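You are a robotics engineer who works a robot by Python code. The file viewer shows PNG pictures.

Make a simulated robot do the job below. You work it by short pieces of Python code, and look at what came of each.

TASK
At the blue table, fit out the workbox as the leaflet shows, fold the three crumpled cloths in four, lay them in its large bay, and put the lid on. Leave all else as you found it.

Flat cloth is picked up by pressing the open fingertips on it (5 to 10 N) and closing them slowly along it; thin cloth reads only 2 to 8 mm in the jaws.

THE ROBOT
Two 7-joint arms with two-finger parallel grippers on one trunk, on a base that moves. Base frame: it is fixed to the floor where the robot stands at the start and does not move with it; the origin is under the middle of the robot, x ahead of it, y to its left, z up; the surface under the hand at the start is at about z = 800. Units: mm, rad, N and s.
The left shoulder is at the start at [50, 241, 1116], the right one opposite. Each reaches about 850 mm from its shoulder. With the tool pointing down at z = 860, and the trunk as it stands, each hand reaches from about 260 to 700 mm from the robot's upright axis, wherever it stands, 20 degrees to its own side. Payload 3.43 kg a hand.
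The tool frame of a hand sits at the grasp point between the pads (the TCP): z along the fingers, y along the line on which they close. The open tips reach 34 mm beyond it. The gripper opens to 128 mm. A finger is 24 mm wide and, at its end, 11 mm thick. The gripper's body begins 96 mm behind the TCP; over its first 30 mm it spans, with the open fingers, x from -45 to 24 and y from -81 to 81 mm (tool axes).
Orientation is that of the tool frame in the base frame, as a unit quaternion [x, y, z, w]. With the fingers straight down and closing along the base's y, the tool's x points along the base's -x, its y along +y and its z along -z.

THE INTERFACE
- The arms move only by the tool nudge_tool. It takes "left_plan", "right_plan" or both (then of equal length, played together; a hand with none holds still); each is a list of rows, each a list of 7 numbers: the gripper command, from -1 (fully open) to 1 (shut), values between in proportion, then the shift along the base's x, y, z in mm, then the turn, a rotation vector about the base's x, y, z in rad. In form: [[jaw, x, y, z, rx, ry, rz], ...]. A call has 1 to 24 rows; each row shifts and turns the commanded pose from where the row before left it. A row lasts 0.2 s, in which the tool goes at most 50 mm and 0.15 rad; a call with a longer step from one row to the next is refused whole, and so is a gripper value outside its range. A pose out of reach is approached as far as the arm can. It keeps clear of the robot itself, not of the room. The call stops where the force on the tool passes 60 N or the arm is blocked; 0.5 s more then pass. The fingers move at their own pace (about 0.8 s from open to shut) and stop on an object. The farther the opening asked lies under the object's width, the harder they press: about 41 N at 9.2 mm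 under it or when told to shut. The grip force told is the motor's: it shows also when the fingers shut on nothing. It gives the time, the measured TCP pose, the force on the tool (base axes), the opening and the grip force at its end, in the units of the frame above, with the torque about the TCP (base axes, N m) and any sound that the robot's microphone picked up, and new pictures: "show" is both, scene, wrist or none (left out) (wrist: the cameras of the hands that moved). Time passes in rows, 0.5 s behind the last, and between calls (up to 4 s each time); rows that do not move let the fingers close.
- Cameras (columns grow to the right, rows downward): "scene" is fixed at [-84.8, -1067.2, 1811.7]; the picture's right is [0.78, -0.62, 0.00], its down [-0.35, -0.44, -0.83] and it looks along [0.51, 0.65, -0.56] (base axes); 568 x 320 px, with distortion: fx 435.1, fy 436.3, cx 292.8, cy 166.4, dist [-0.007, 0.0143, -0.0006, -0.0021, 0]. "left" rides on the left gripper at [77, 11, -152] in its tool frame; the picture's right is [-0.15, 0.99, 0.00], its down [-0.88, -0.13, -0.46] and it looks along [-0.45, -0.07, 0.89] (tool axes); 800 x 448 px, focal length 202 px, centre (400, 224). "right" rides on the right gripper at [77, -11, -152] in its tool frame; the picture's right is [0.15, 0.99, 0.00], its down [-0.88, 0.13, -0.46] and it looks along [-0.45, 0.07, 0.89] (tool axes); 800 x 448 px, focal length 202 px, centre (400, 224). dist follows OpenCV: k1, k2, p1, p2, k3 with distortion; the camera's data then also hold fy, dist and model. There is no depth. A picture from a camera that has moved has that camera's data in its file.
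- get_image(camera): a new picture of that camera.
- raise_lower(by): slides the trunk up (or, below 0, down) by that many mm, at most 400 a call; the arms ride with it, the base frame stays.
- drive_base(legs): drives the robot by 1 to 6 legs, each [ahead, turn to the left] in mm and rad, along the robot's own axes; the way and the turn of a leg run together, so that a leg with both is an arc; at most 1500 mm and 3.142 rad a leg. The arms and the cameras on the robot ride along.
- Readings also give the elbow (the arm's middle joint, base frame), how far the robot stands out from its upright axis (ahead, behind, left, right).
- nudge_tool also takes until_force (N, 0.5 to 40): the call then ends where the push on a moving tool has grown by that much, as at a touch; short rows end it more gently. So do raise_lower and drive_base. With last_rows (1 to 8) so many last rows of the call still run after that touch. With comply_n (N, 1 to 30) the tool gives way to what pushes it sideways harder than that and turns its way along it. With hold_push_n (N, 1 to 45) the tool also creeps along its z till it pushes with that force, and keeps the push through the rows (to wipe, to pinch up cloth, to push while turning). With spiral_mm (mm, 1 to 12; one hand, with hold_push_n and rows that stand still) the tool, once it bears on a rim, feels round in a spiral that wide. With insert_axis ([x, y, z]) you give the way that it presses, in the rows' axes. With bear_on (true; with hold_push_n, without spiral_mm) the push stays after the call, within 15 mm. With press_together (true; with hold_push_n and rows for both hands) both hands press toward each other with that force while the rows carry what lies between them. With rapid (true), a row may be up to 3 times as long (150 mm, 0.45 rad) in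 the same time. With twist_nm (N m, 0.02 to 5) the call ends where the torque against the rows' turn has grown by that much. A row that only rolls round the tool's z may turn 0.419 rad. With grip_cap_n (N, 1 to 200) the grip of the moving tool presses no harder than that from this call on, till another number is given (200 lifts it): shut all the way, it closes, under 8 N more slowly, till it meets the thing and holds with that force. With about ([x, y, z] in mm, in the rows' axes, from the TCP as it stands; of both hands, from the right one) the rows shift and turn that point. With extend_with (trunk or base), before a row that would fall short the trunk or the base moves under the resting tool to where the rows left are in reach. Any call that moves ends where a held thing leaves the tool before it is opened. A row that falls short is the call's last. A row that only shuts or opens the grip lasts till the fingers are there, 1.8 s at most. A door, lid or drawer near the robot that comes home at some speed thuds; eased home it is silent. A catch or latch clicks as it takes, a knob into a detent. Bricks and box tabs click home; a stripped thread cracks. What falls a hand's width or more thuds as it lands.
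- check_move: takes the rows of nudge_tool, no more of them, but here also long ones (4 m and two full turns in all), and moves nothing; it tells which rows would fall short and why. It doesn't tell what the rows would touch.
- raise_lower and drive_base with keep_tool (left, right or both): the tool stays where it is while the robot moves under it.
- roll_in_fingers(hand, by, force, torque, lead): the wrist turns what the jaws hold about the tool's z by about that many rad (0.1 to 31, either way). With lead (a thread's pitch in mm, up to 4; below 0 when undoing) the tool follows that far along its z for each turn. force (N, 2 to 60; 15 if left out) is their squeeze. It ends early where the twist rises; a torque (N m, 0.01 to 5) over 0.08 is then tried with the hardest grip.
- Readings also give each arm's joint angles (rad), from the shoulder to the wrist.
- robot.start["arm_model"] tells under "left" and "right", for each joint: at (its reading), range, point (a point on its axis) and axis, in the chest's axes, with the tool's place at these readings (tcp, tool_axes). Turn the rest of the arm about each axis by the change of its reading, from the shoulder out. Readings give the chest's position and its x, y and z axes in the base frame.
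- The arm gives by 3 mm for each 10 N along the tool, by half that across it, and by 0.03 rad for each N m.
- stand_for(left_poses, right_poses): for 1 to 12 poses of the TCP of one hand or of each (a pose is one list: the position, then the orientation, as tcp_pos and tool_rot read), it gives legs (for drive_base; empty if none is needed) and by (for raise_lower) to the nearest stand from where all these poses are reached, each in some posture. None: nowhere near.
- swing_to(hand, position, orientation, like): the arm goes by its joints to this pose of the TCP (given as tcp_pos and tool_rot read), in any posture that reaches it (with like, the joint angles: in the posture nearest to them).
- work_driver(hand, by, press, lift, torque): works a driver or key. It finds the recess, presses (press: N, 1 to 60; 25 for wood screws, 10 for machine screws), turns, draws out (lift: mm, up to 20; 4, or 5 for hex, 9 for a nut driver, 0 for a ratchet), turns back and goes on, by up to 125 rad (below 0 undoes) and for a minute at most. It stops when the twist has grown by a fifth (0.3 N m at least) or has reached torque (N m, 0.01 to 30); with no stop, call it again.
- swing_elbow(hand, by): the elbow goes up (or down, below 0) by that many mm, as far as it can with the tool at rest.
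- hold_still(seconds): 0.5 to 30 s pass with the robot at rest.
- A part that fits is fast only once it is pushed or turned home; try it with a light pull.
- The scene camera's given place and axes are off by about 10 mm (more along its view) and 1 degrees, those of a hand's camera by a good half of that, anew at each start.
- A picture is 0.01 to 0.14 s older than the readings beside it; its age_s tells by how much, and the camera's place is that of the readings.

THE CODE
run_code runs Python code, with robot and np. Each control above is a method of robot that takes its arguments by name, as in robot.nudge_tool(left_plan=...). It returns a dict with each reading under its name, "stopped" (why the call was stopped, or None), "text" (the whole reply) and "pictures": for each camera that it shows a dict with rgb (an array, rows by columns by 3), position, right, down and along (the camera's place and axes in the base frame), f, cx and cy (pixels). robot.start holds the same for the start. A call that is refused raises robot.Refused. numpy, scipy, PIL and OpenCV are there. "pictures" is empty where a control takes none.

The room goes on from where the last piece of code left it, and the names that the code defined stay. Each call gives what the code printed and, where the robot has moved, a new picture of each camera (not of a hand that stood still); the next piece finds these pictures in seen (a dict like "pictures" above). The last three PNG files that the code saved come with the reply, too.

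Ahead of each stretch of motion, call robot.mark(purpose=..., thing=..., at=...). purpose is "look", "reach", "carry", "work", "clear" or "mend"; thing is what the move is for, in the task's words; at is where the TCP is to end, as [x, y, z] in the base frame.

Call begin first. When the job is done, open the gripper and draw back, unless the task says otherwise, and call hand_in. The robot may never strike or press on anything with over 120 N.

Request:
begin()

```text
The code runs in /workdir/runs/start0.
time: 0.0
left_tcp_pos: [438.4, 43.8, 1003.4]
left_tool_rot: [0.002, 1.0, 0.001, 0.001]
left_force: [0.0, 0.0, 0.0]
left_wrist_torque: [0.0, 0.0, 0.0]
left_opening: 128.0
left_gripper_force: 0.0
left_joint angles: [1.77, 0.328, -1.433, 1.606, -1.374, 1.765, -1.834]
left_elbow: [343.0, 322.0, 1178.0]
right_tcp_pos: [354.4, -363.7, 938.7]
right_tool_rot: [-0.001, 1.0, 0.0, 0.0]
right_force: [0.0, 0.0, 0.0]
right_wrist_torque: [0.0, 0.0, 0.0]
right_opening: 128.0
right_gripper_force: 0.0
right_joint angles: [-0.293, 1.991, 0.288, 2.119, 1.904, -1.34, 0.63]
right_elbow: [106.0, -522.0, 1237.0]
trunk travel left (down, up): [-288.0, 113.0]
robot x, y, heading: [0.5, -0.0, 0.001]
stands out: [480.0, 280.0, 380.0, 600.0]
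chest position: [-0.0, -0.0, 1116.4]
chest axes: [[1.0, 0.0, 0.0], [0.0, 1.0, 0.0], [0.0, 0.0, 1.0]]
at 0 s; pictures: scene, right, left
```

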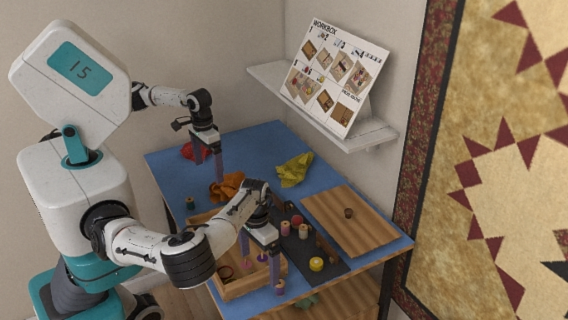

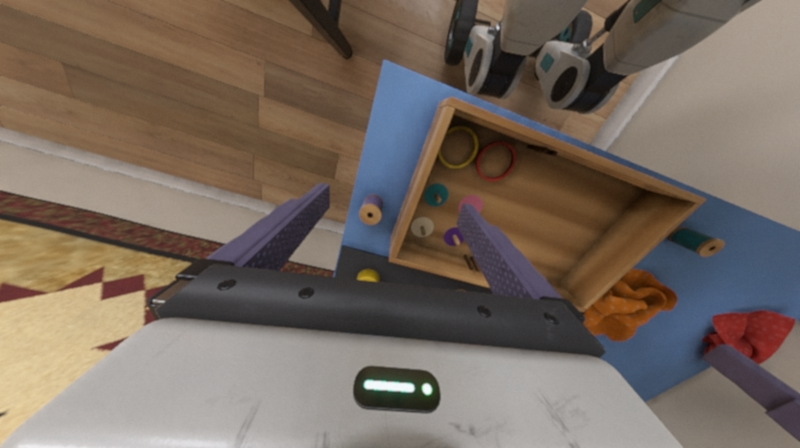

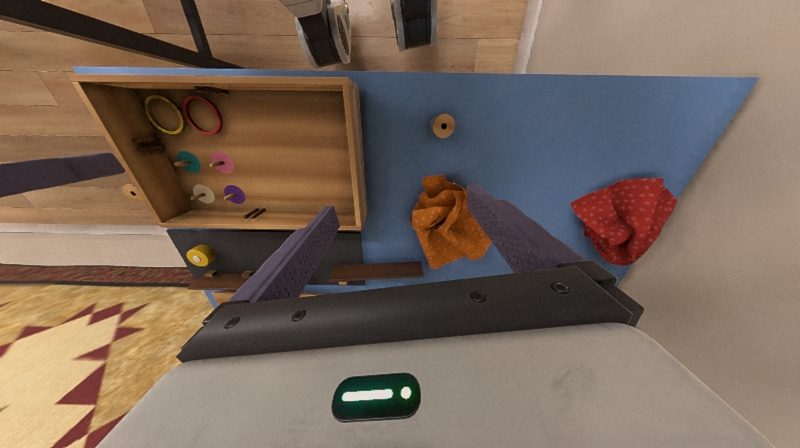

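```python
from PIL import Image
import cv2, json
print(robot.start.keys())
for k,v in robot.start['pictures'].items():
    print(k,{a:(b if a!='rgb' else b.shape) for a,b in v.items()})
print(robot.start['arm_model'])
s=robot.start['pictures']['scene']['rgb']
Image.fromarray(s).resize((568*3,320*3),Image.LANCZOS).save('s.png')
Image.fromarray(s[10:150,270:400]).resize((130*8,140*8),Image.LANCZOS).save('leaf.png')
Image.fromarray(s[130:320,160:420]).resize((260*6,190*6),Image.LANCZOS).save('tab.png')
```

```text
dict_keys(['stopped', 'text', 'time', 'left_tcp_pos', 'left_tool_rot', 'left_force', 'left_wrist_torque', 'left_opening', 'left_gripper_force', 'left_joint angles', 'left_elbow', 'right_tcp_pos', 'right_tool_rot', 'right_force', 'right_wrist_torque', 'right_opening', 'right_gripper_force', 'right_joint angles', 'right_elbow', 'trunk travel left (down, up)', 'robot x, y, heading', 'stands out', 'chest position', 'chest axes', 'pictures', 'arm_model'])
scene {'position': array([  -84.8, -1067.2,  1811.7]), 'right': array([ 0.7841, -0.6206,  0.    ]), 'down': array([-0.3494, -0.4415, -0.8264]), 'along': array([ 0.5129,  0.648 , -0.563 ]), 'f': 435.1, 'cx': 292.8, 'cy': 166.4, 'fy': 436.3, 'dist': array([-0.007 ,  0.0143, -0.0006, -0.0021,  0.    ]), 'model': 'radial', 'age_s': 0.092, 'rgb': (320, 568, 3)}
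right {'position': array([ 276.4, -375.1, 1091. ]), 'right': array([-1.478e-01,  9.890e-01,  2.000e-04]), 'down': array([0.8801, 0.1314, 0.4564]), 'along': array([ 0.4513,  0.0677, -0.8898]), 'f': 201.6, 'cx': 400.0, 'cy': 224.0, 'age_s': 0.08, 'rgb': (448, 800, 3)}
left {'position': array([ 360.4,   55.1, 1155.5]), 'right': array([0.1487, 0.9889, 0.0016]), 'down': array([ 0.8791, -0.1329,  0.4578]), 'along': array([ 0.4529, -0.0667, -0.8891]), 'f': 201.6, 'cx': 400.0, 'cy': 224.0, 'age_s': 0.084, 'rgb': (448, 800, 3)}
{'left': {'at': [1.76941, 0.3276, -1.43309, 1.60535, -1.3741, 1.76418, -1.83469], 'range': [[-1.15192, 2.96706], [-0.40143, 2.56563], [-2.56563, 2.56563], [0.03491, 2.51327], [-2.86234, 2.86234], [-2.00713, 2.00713], [-3.00197, 3.00197]], 'point': [[50.0, 176.7, 0.0], [50.0, 241.1, 0.0], [136.3, 271.1, 17.4], [343.5, 322.1, 61.9], [386.5, 236.9, 84.1], [438.1, 43.4, 123.0], [438.2, 43.5, 68.0]], 'axis': [[0.0, -1.0, 0.0], [-0.1973, 0.0, 0.9803], [-0.9282, -0.3218, -0.1868], [0.2387, -0.13, -0.9623], [-0.2531, 0.9484, -0.1909], [0.9661, 0.2582, 0.0017], [-0.0013, -0.0016, 1.0]], 'slides': [False, False, False, False, False, False, False], 'tcp': [438.4, 43.8, -113.0], 'tool_axes': [[-1.0, 0.0027, -0.0013], [0.0027, 1.0, 0.0016], [0.0013, 0.0016, -1.0]]}, 'right': {'at': [-0.29287, 1.99107, 0.28728, 2.11918, 1.90468, -1.34024, 0.63006], 'range': [[-1.15192, 2.96706], [-0.40143, 2.56563], [-2.56563, 2.56563], [0.03491, 2.51327], [-2.86234, 2.86234], [-2.00713, 2.00713], [-3.00197, 3.00197]], 'point': [[50.0, -176.8, 0.0], [50.0, -241.2, 0.0], [61.0, -326.1, 36.3], [106.4, -521.9, 120.5], [194.2, -481.1, 104.9], [354.5, -363.9, 58.3], [354.5, -363.8, 3.3]], 'axis': [[0.0, -1.0, 0.0], [-0.9574, 0.0, 0.2887], [0.1178, -0.913, 0.3906], [-0.0186, 0.3912, 0.9201],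 [0.7859, 0.5746, -0.2285], [0.59, -0.8074, -0.001], [-0.0006, 0.0008, -1.0]], 'slides': [False, False, False, False, False, False, False], 'tcp': [354.4, -363.7, -177.7], 'tool_axes': [[-1.0, -0.0009, 0.0006], [-0.0009, 1.0, 0.0008], [-0.0006, 0.0008, -1.0]]}}
at 0 s; pictures: s.png, leaf.png, tab.png
```

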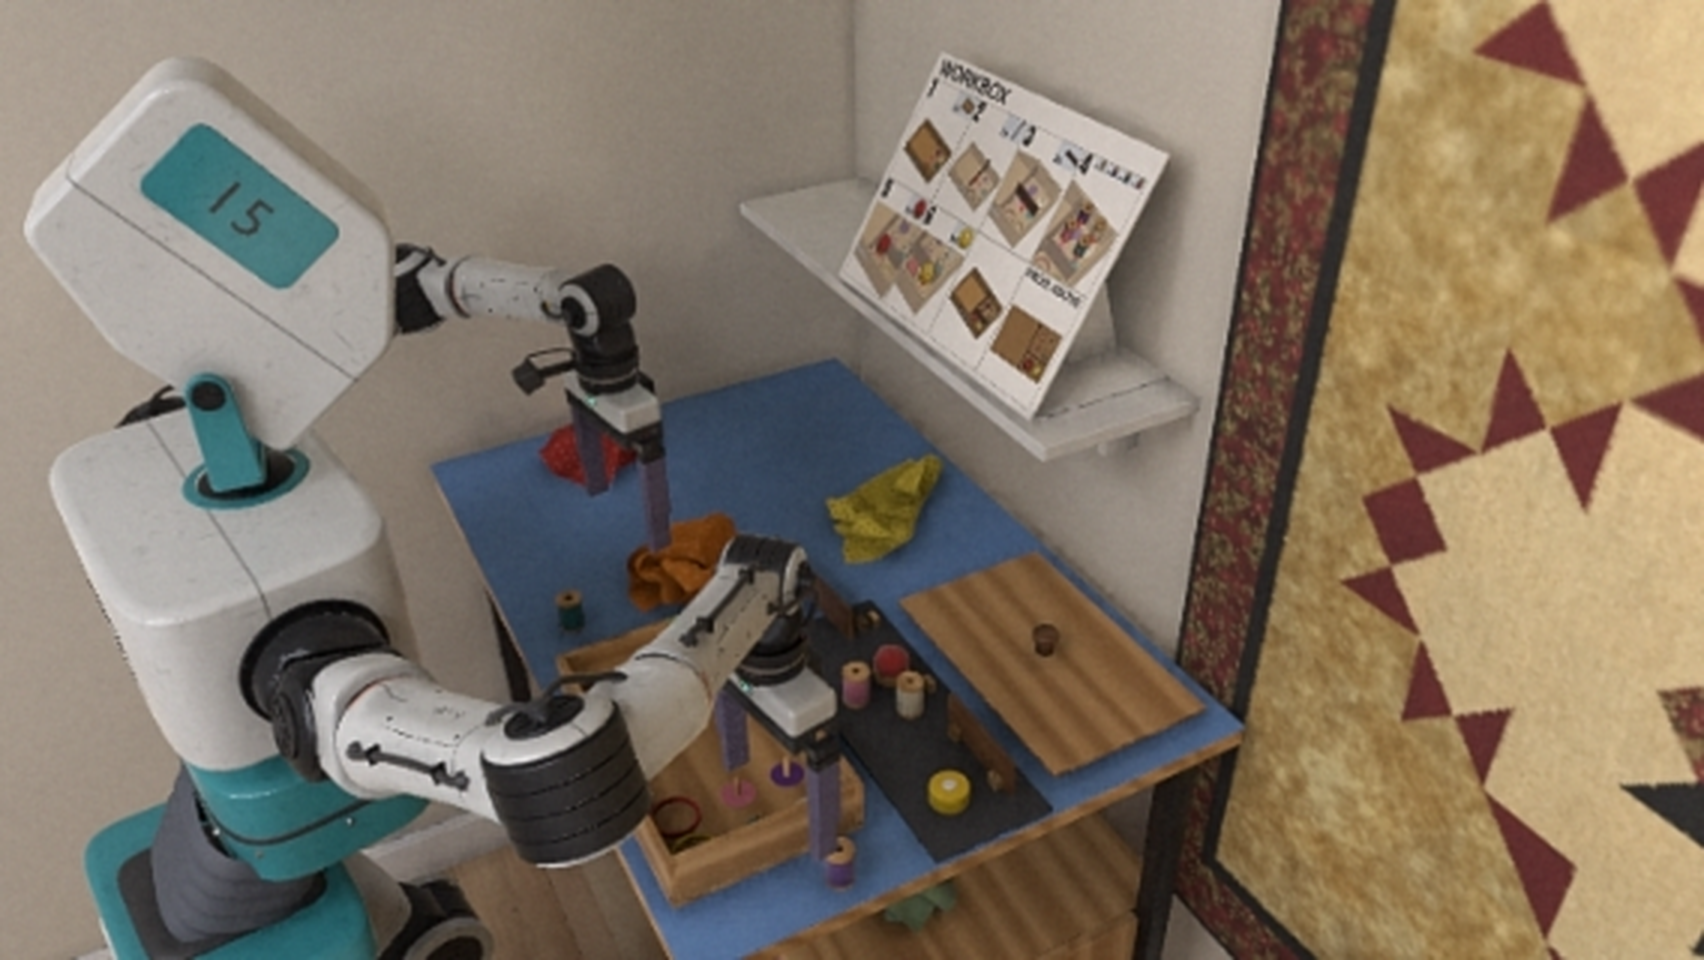

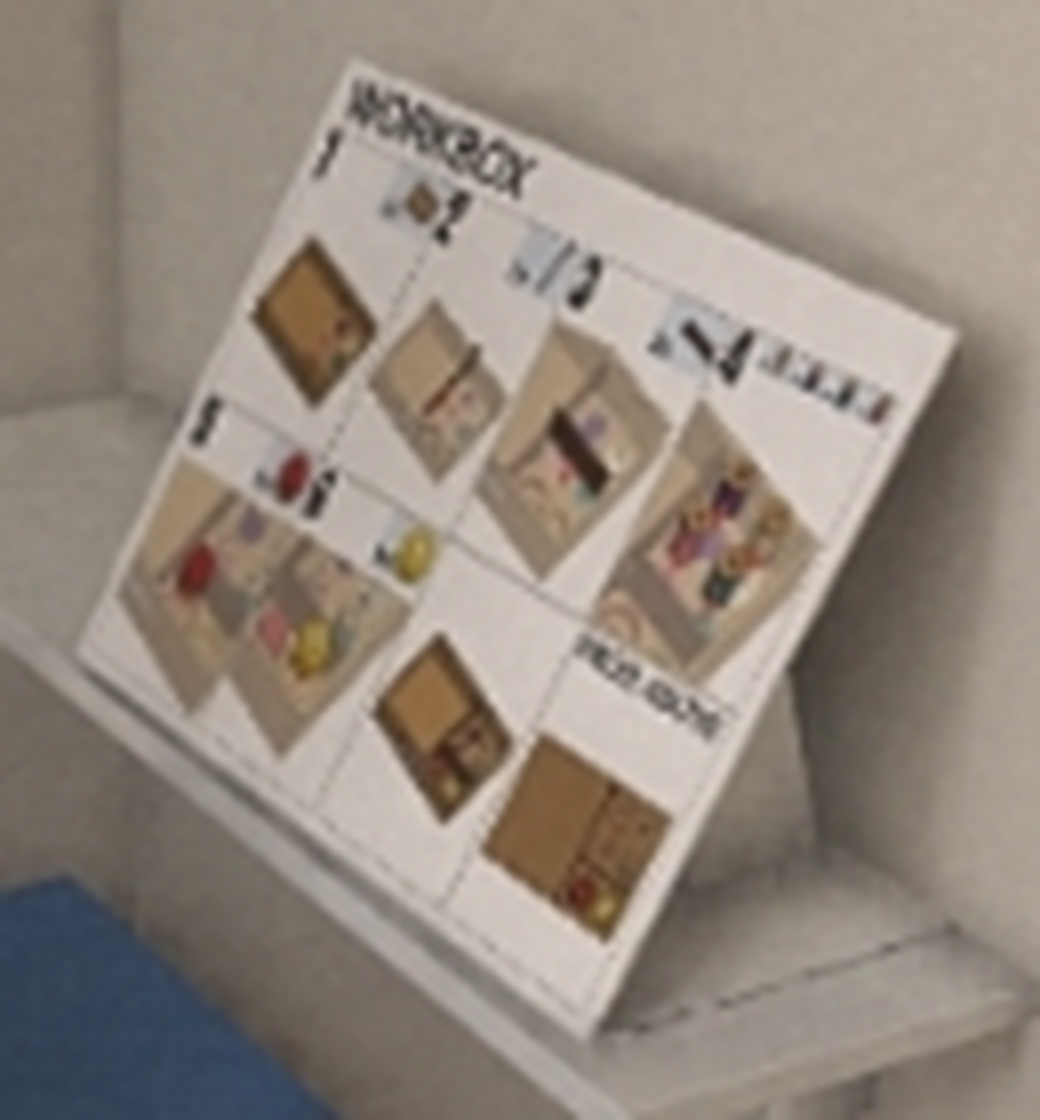

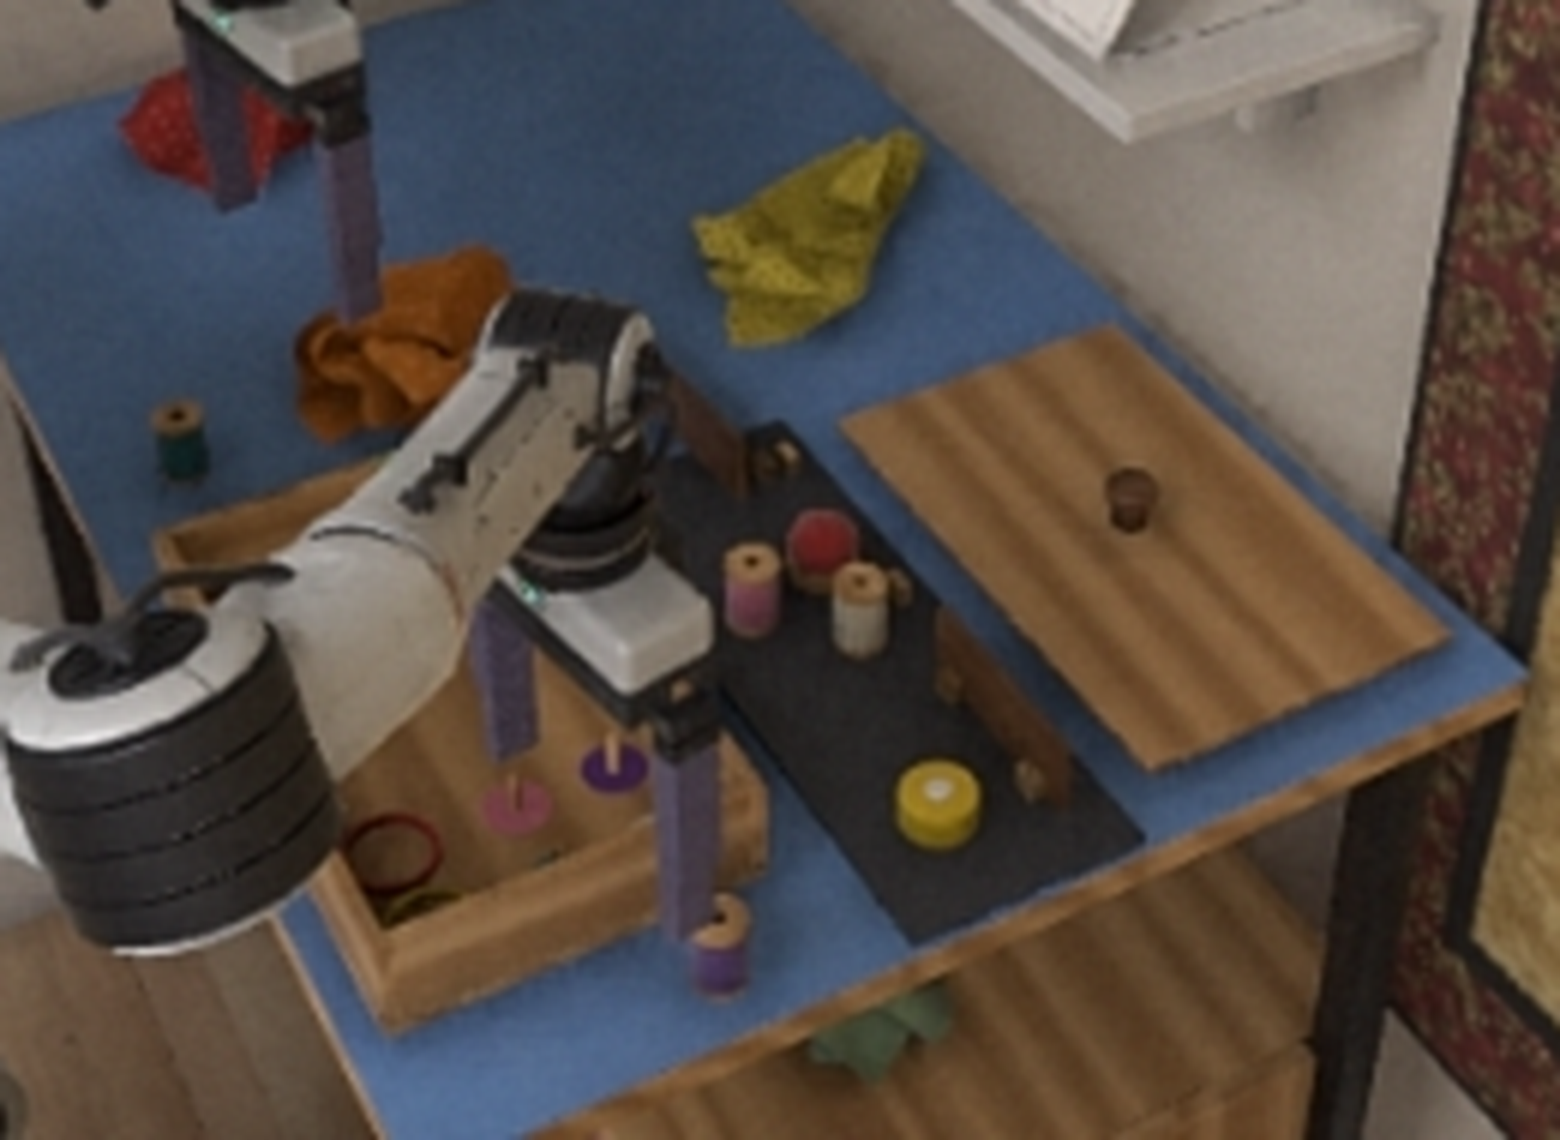

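```python
from scipy.spatial.transform import Rotation as R
def ray(c,u,v):
    if 'dist' in c:
        K=np.array([[c['f'],0,c['cx']],[0,c['fy'],c['cy']],[0,0,1]])
        p=cv2.undistortPoints(np.array([[[u,v]]],float),K,np.array(c['dist']))[0,0]
    else:
        p=[(u-c['cx'])/c['f'],(v-c['cy'])/c['f']]
    d=p[0]*np.array(c['right'])+p[1]*np.array(c['down'])+np.array(c['along'])
    return d/np.linalg.norm(d)
def onz(c,u,v,z):
    d=ray(c,u,v);o=np.array(c['position']);return o+d*(z-o[2])/d[2]
def proj(c,P):
    P=np.asarray(P,float);d=P-np.array(c['position'])
    x=d@np.array(c['right']);y=d@np.array(c['down']);z=d@np.array(c['along'])
    x=x/z;y=y/z
    if 'dist' in c:
        k1,k2,p1,p2,k3=c['dist'];r2=x*x+y*y;g=1+k1*r2+k2*r2*r2
        x,y=x*g+2*p1*x*y+p2*(r2+2*x*x),y*g+p1*(r2+2*y*y)+2*p2*x*y
        return np.stack([c['f']*x+c['cx'],c['fy']*y+c['cy']],-1)
    return np.stack([c['f']*x+c['cx'],c['f']*y+c['cy']],-1)
def tri(obs):
    A=np.zeros((3,3));b=np.zeros(3)
    for c,u,v in obs:
        d=ray(c,u,v);M=np.eye(3)-np.outer(d,d);A+=M;b+=M@np.array(c['position'])
    P=np.linalg.solve(A,b)
    return P,[np.round(proj(c,P)-[u,v],1) for c,u,v in obs]
def ortho(c,x0,x1,y0,y1,z,s=2,grid=50,name=None):
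    # up = +x, left = +y
    xs=np.arange(x1,x0,-1/s);ys=np.arange(y1,y0,-1/s)
    X,Y=np.meshgrid(xs,ys,indexing='ij')
    uv=proj(c,np.stack([X,Y,np.full_like(X,z)],-1)).astype(np.float32)
    im=cv2.remap(np.ascontiguousarray(c['rgb']),uv[...,0],uv[...,1],cv2.INTER_CUBIC)
    im=np.clip(im,0,255).astype(np.uint8).copy()
    if grid:
        ov=im.copy()
        for x in np.arange(np.ceil(x0/grid)*grid,x1,grid):
            r=int(round((x1-x)*s));cv2.line(ov,(0,r),(im.shape[1],r),(255,255,255),1)
        for y in np.arange(np.ceil(y0/grid)*grid,y1,grid):
            q=int(round((y1-y)*s));cv2.line(ov,(q,0),(q,im.shape[0]),(255,255,255),1)
        im=cv2.addWeighted(im,.75,ov,.25,0)
        for x in np.arange(np.ceil(x0/grid)*grid,x1,grid):
            r=int(round((x1-x)*s));cv2.putText(im,str(int(x)),(2,r-2),0,.45,(0,255,255),1)
        for y in np.arange(np.ceil(y0/grid)*grid,y1,grid):
            q=int(round((y1-y)*s));cv2.putText(im,str(int(y)),(q+2,12),0,.45,(0,255,255),1)
    if name: Image.fromarray(im).save(name)
    return im
def avg(cam,n=6):
    ps=[]
    for i in range(n):
        r=robot.get_image(camera=cam)
        p=r['pictures'][cam] if 'pictures' in r else r
        ps.append(p['rgb'].astype(np.float32))
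    p=dict(p);p['rgb']=np.mean(ps,0);return p
def crop(c,u0,u1,v0,v1,k,name,gain=1,tick=10):
    a=np.clip(np.asarray(c['rgb'],float)[v0:v1,u0:u1]*gain,0,255).astype(np.uint8)
    im=cv2.resize(a,None,fx=k,fy=k,interpolation=cv2.INTER_CUBIC)
    if tick:
        for u in range(-(-u0//tick)*tick,u1,tick):
            q=int((u-u0+.5)*k);cv2.line(im,(q,0),(q,6),(0,255,255),1)
            if (u//tick)%2==0: cv2.putText(im,str(u),(q-12,18),0,.4,(0,255,255),1)
        for v in range(-(-v0//tick)*tick,v1,tick):
            q=int((v-v0+.5)*k);cv2.line(im,(0,q),(6,q),(0,255,255),1)
            if (v//tick)%2==0: cv2.putText(im,str(v),(8,q+4),0,.4,(0,255,255),1)
    if name: Image.fromarray(im).save(name)
    return im
r=robot.get_image(camera='scene');print(r.keys(), r.get('time'))
S0=avg('scene',8);L0=avg('left',4);R0=avg('right',4)
ortho(S0,200,900,-520,600,800,1.4,name='a.png')
ortho(L0,200,700,-520,600,800,1.4,name='b.png')
ortho(R0,200,700,-520,600,800,1.4,name='c.png')
```

```text
dict_keys(['stopped', 'text', 'taken', 'pictures']) None
at 0 s; pictures: a.png, b.png, c.png
```

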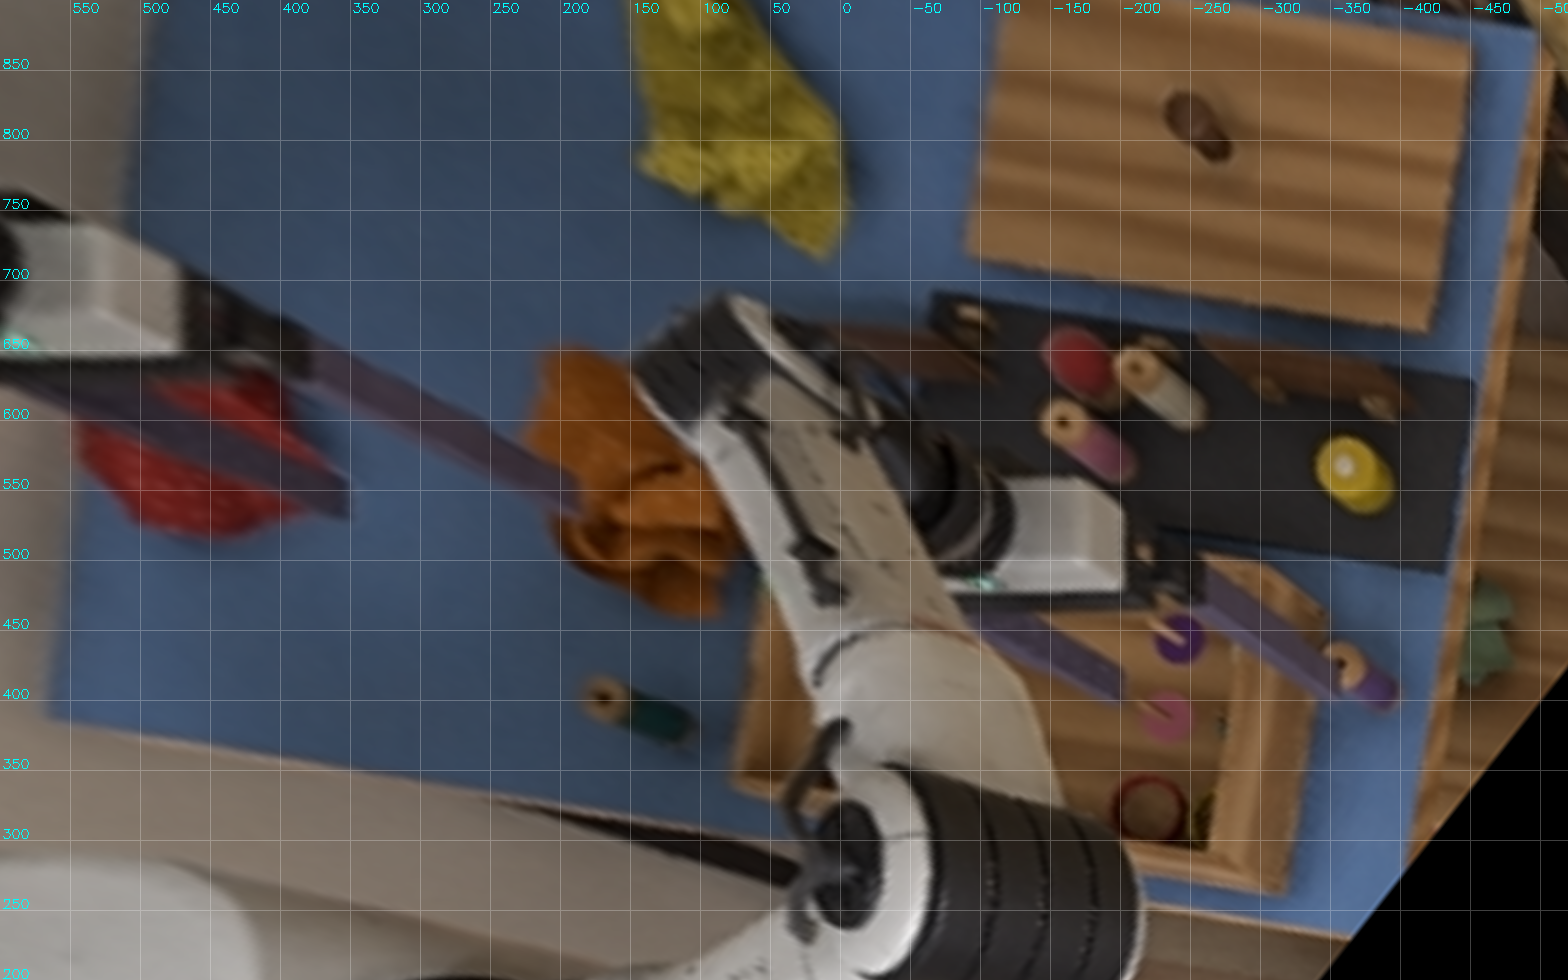

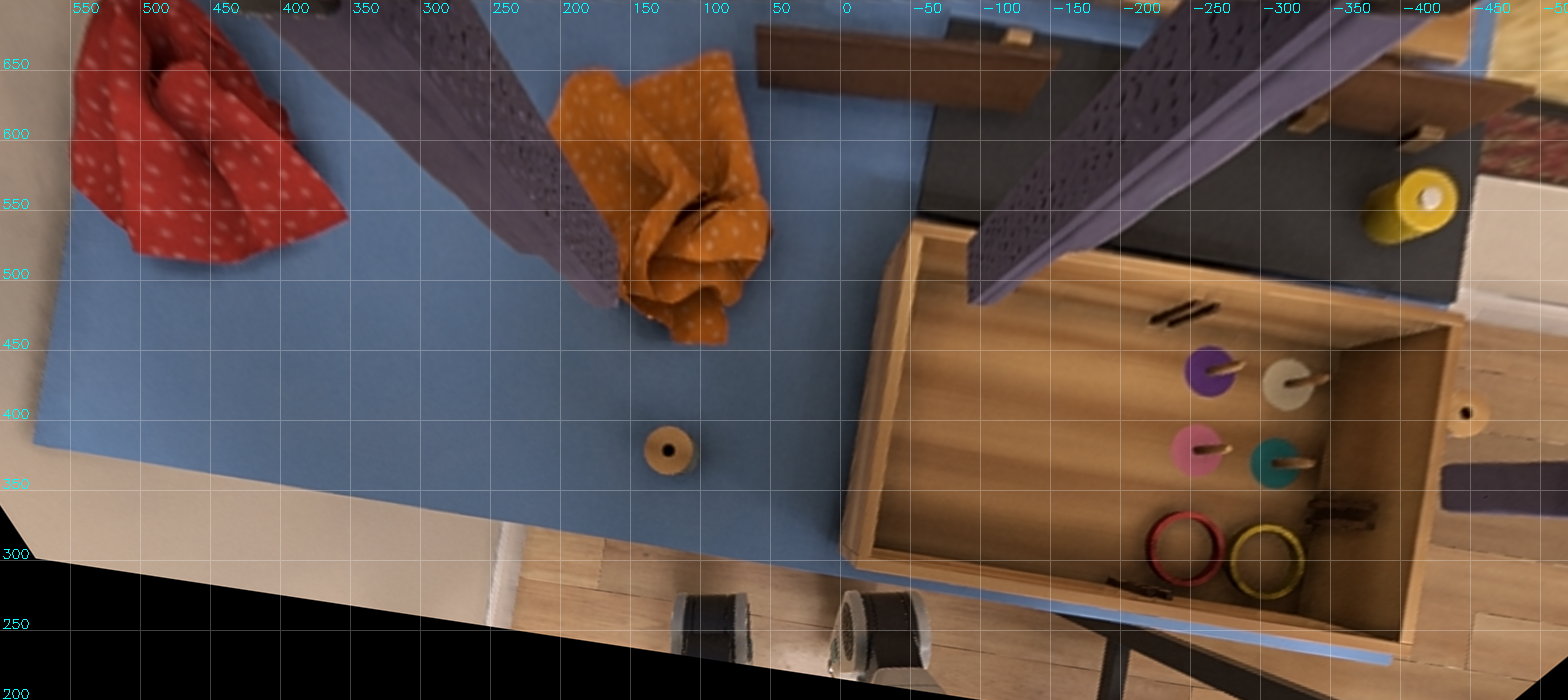

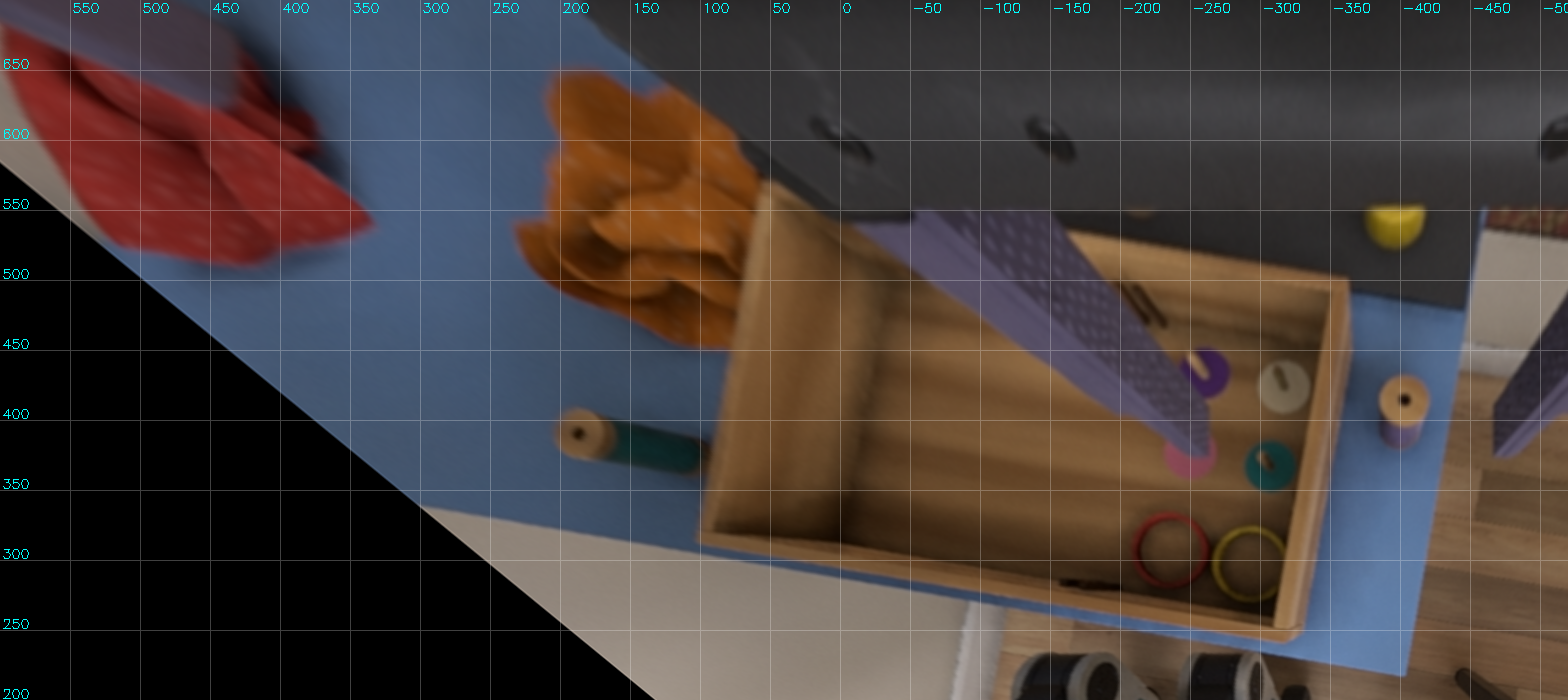

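```python
S0=avg('scene',24)
src=np.float32([[270+352/8-.5,10+58/8-.5],[270+960/8-.5,10+332/8-.5],[270+590/8-.5,10+1040/8-.5],[270+75/8-.5,10+655/8-.5]])
W,H=1400,990
Hm=cv2.getPerspectiveTransform(src,np.float32([[0,0],[W,0],[W,H],[0,H]]))
im=cv2.warpPerspective(S0['rgb'],Hm,(W,H),flags=cv2.INTER_LANCZOS4)
b=cv2.GaussianBlur(im,(0,0),9);im=np.clip(im+1.0*(im-b),0,255).astype(np.uint8)
Image.fromarray(im).save('a.png')
crop(L0,60,440,50,310,4,'b.png',1.2)
crop(R0,330,730,80,330,4,'c.png',1.3)
```

```text
at 0 s; pictures: a.png, b.png, c.png
```

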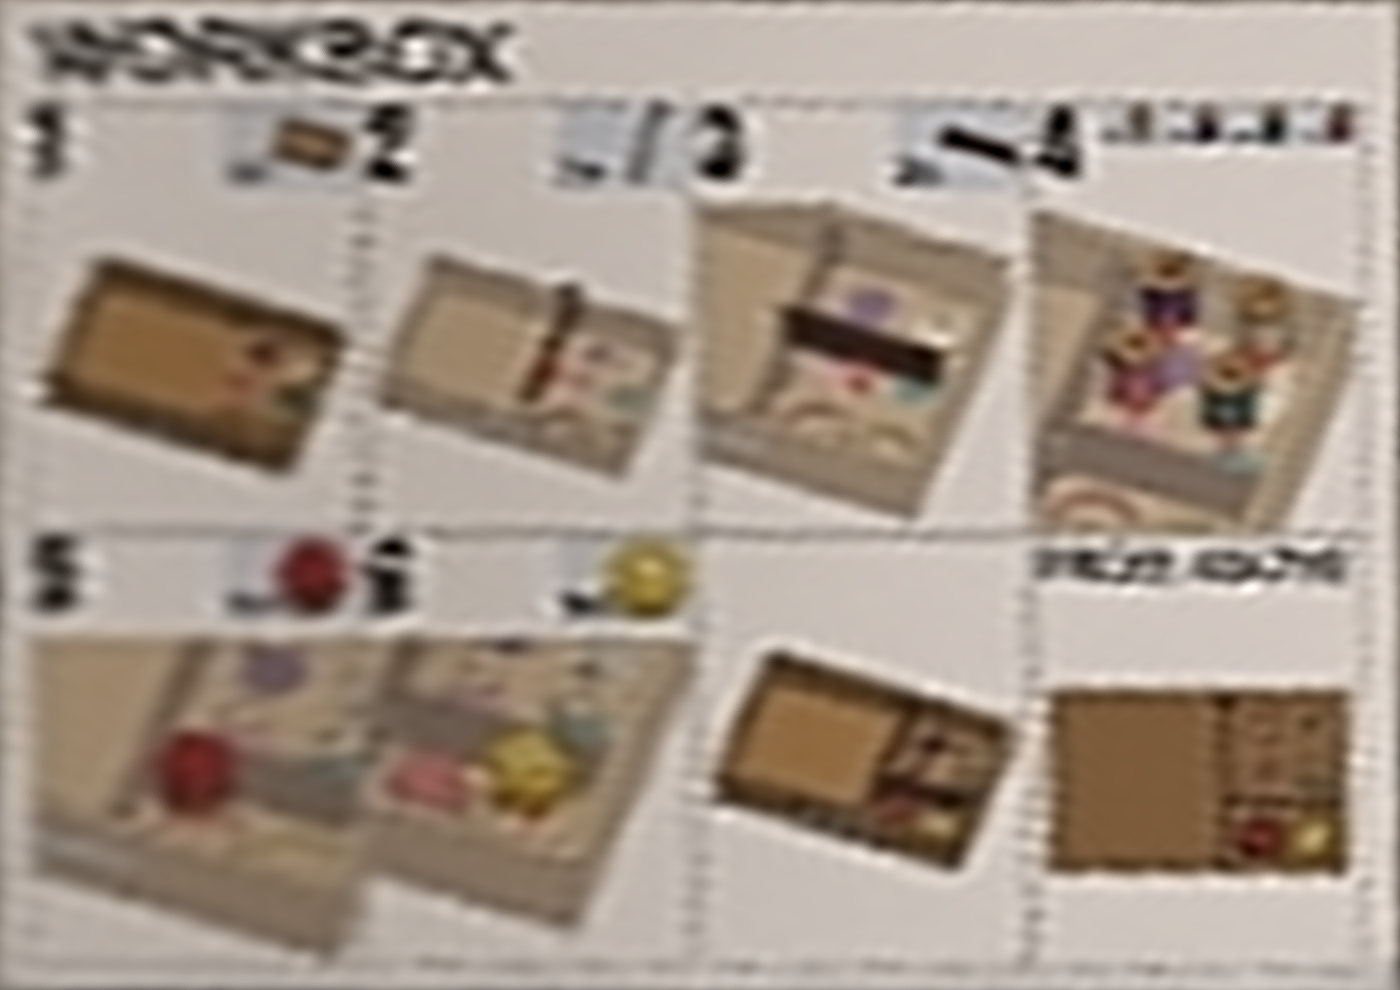

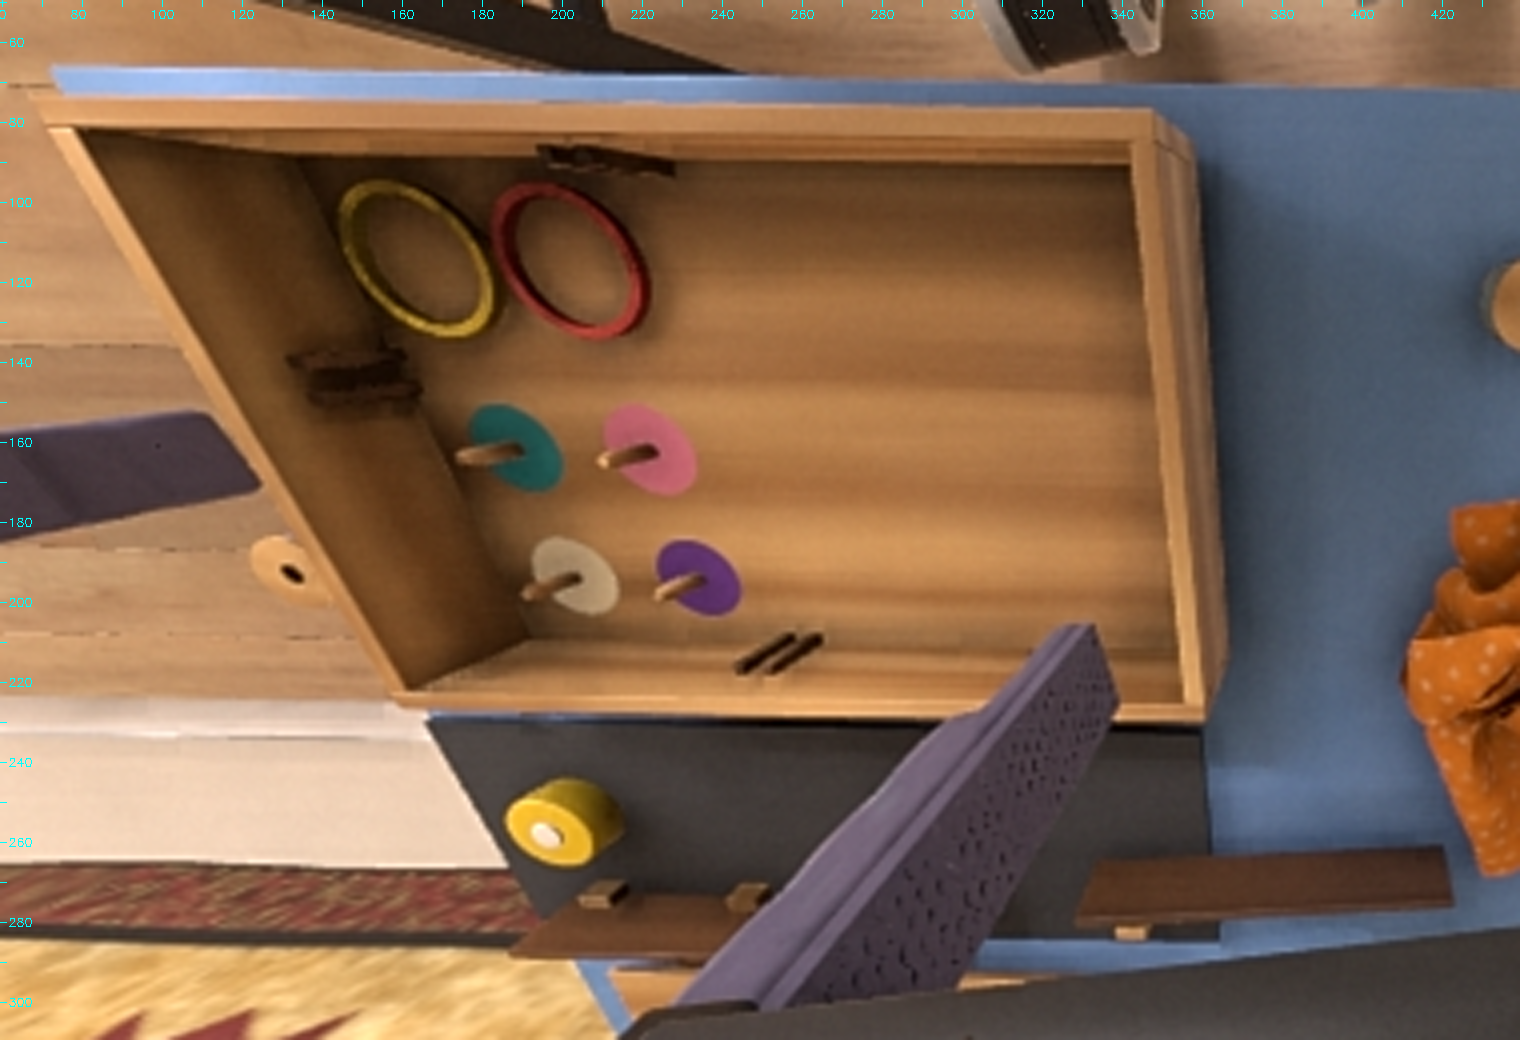

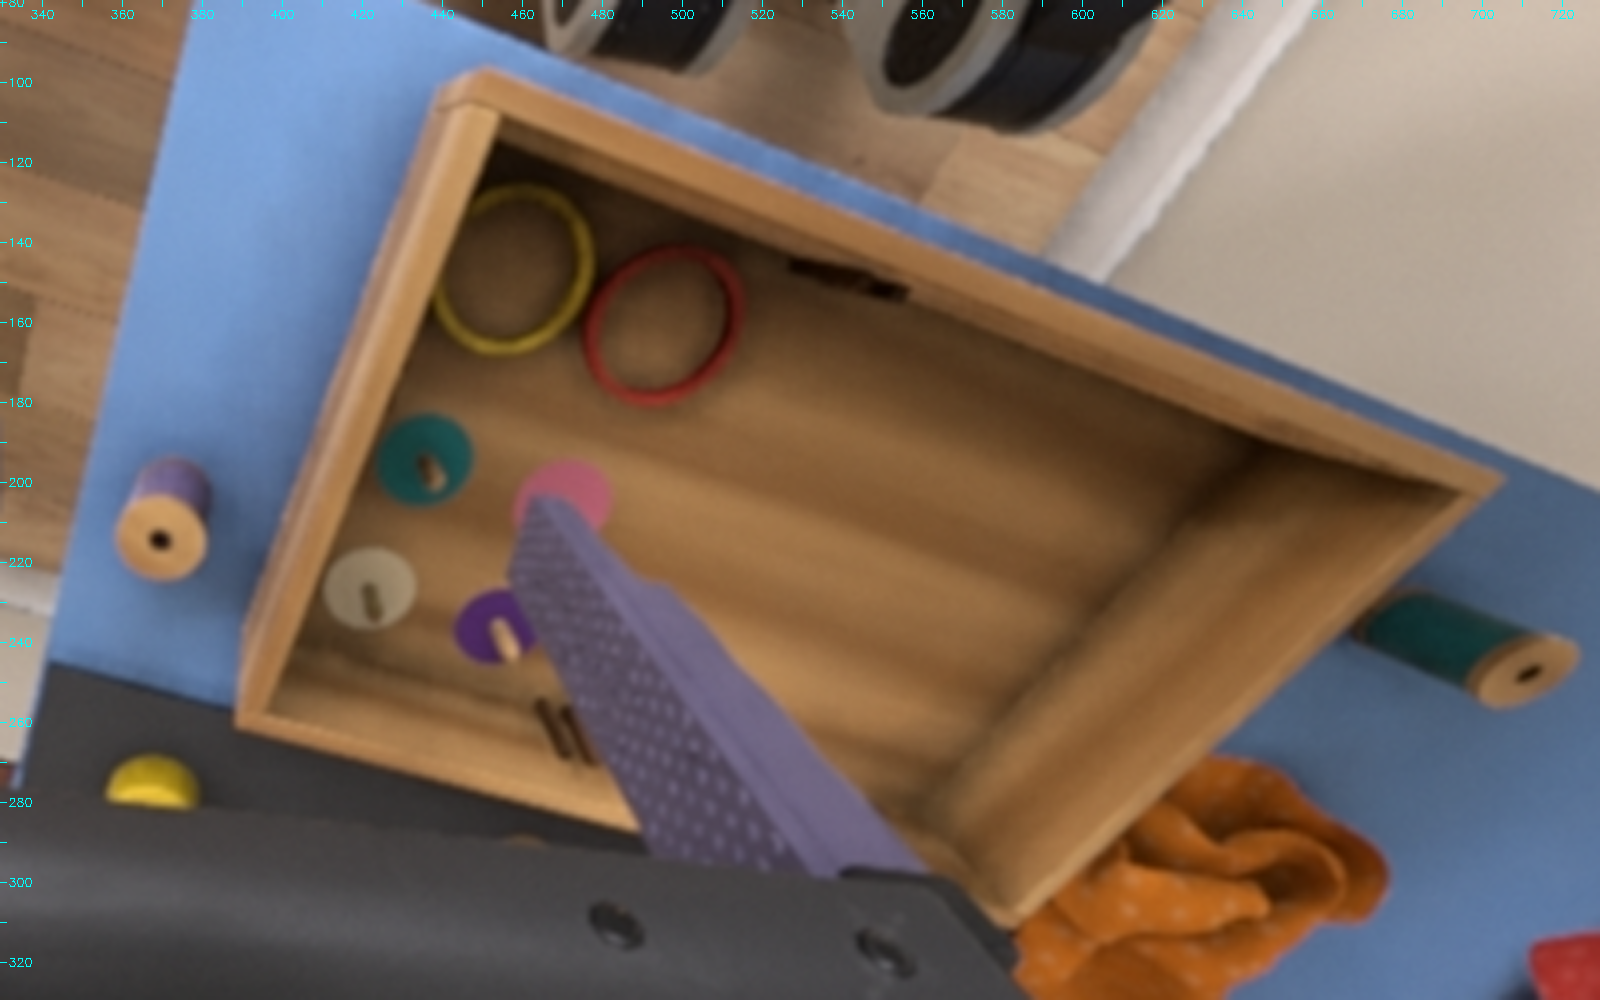

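```python
np.set_printoptions(precision=1,suppress=True,linewidth=160)
def P_(n,o):
    p,e=tri(o);print(n,p,e);return p
P_('box NR top',[(L0,67.5,73),(R0,445,104)])
P_('box NL top',[(L0,348,77.5),(R0,706,199.5),(S0,160+155/6-.5,130+538/6-.5)])
P_('box FL top',[(L0,360.5,229.5),(R0,582,311.5)])
P_('box FR top',[(L0,159,226),(R0,388,261),(S0,160+765/6-.5,130+775/6-.5)])
P_('teal disc',[(L0,188.5,161.5),(R0,435.5,194.5)])
P_('white disc',[(L0,203,193.3),(R0,422,226.5)])
P_('green spool top',[(L0,443.5,125.5),(R0,711.5,247.5),(S0,160+178/6-.5,130+415/6-.5)])
P_('purple spool top',[(L0,132.3,192.7),(R0,369.5,214.3),(S0,160+718/6-.5,130+917/6-.5)])
P_('table NR',[(L0,72,66),(R0,383.5,60)])
P_('table NL',[(L0,759,77.5),(S0,432/3-.5,467/3-.5)])
P_('tape top',[(L0,196,258),(S0,160+937/6-.5,130+790/6-.5)])
for z in (0,100,200):
    print(z,'wheel',onz(L0,325,66,z),onz(L0,415,48,z),onz(R0,490,96,z),onz(R0,580,112,z),'leg',onz(R0,350,56,z))
crop(L0,250,560,0,90,5,'a.png',1.2)
crop(R0,250,800,0,200,3,'b.png',1.2)
crop(S0,0,568,200,320,3,'c.png',1.5)
```

```text
box NR top [ 253.1 -332.2  856.3] [array([1.5, 2. ]), array([ 0.9, -2.2])]
box NL top [307.8   0.7 863.9] [array([-0.4,  1. ]), array([0.1, 2.2]), array([-0.9,  0.6])]
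box FL top [511.3 -34.  859.3] [array([ 0. , -0.2]), array([-0.1,  0.2])]
box FR top [ 454.6 -358.   867.9] [array([-3.3,  1.8]), array([5.2, 4.2]), array([-0.1,  3.5])]
teal disc [ 367.4 -308.1  802. ] [array([-0.1, -0.9]), array([-0.3,  0.9])]
white disc [ 423.4 -317.3  801.8] [array([ 0. , -0.6]), array([-0.2,  0.6])]
green spool top [377.5 115.1 840.4] [array([0.1, 1.1]), array([2.3, 2.6]), array([-0.7,  1.3])]
purple spool top [ 398.9 -393.3  842.7] [array([-3.7,  0.4]), array([4. , 3.9]), array([-0.2,  2.5])]
table NR [ 218.4 -404.1  790.3] [array([-1.5, -2. ]), array([-0.4,  2.3])]
table NL [383.3 550.9 812.1] [array([-7.3,  1.8]), array([-0.7, -1. ])]
tape top [ 543.6 -382.1  830.7] [array([0. , 1.4]), array([-0.6,  0.7])]
0 wheel [  90.7 -250.7    0. ] [ 88.3 165.3   0. ] [115.9  18.7   0. ] [114.5 462.6   0. ] leg [  65.6 -621.7    0. ]
100 wheel [ 114.  -224.3  100. ] [111.8 155.8 100. ] [130.6 -17.4 100. ] [129.4 385.8 100. ] leg [  84.9 -599.1  100. ]
200 wheel [ 137.4 -197.8  200. ] [135.4 146.2 200. ] [145.4 -53.5 200. ] [144.2 309.  200. ] leg [ 104.2 -576.5  200. ]
at 0 s; pictures: a.png, b.png, c.png
```

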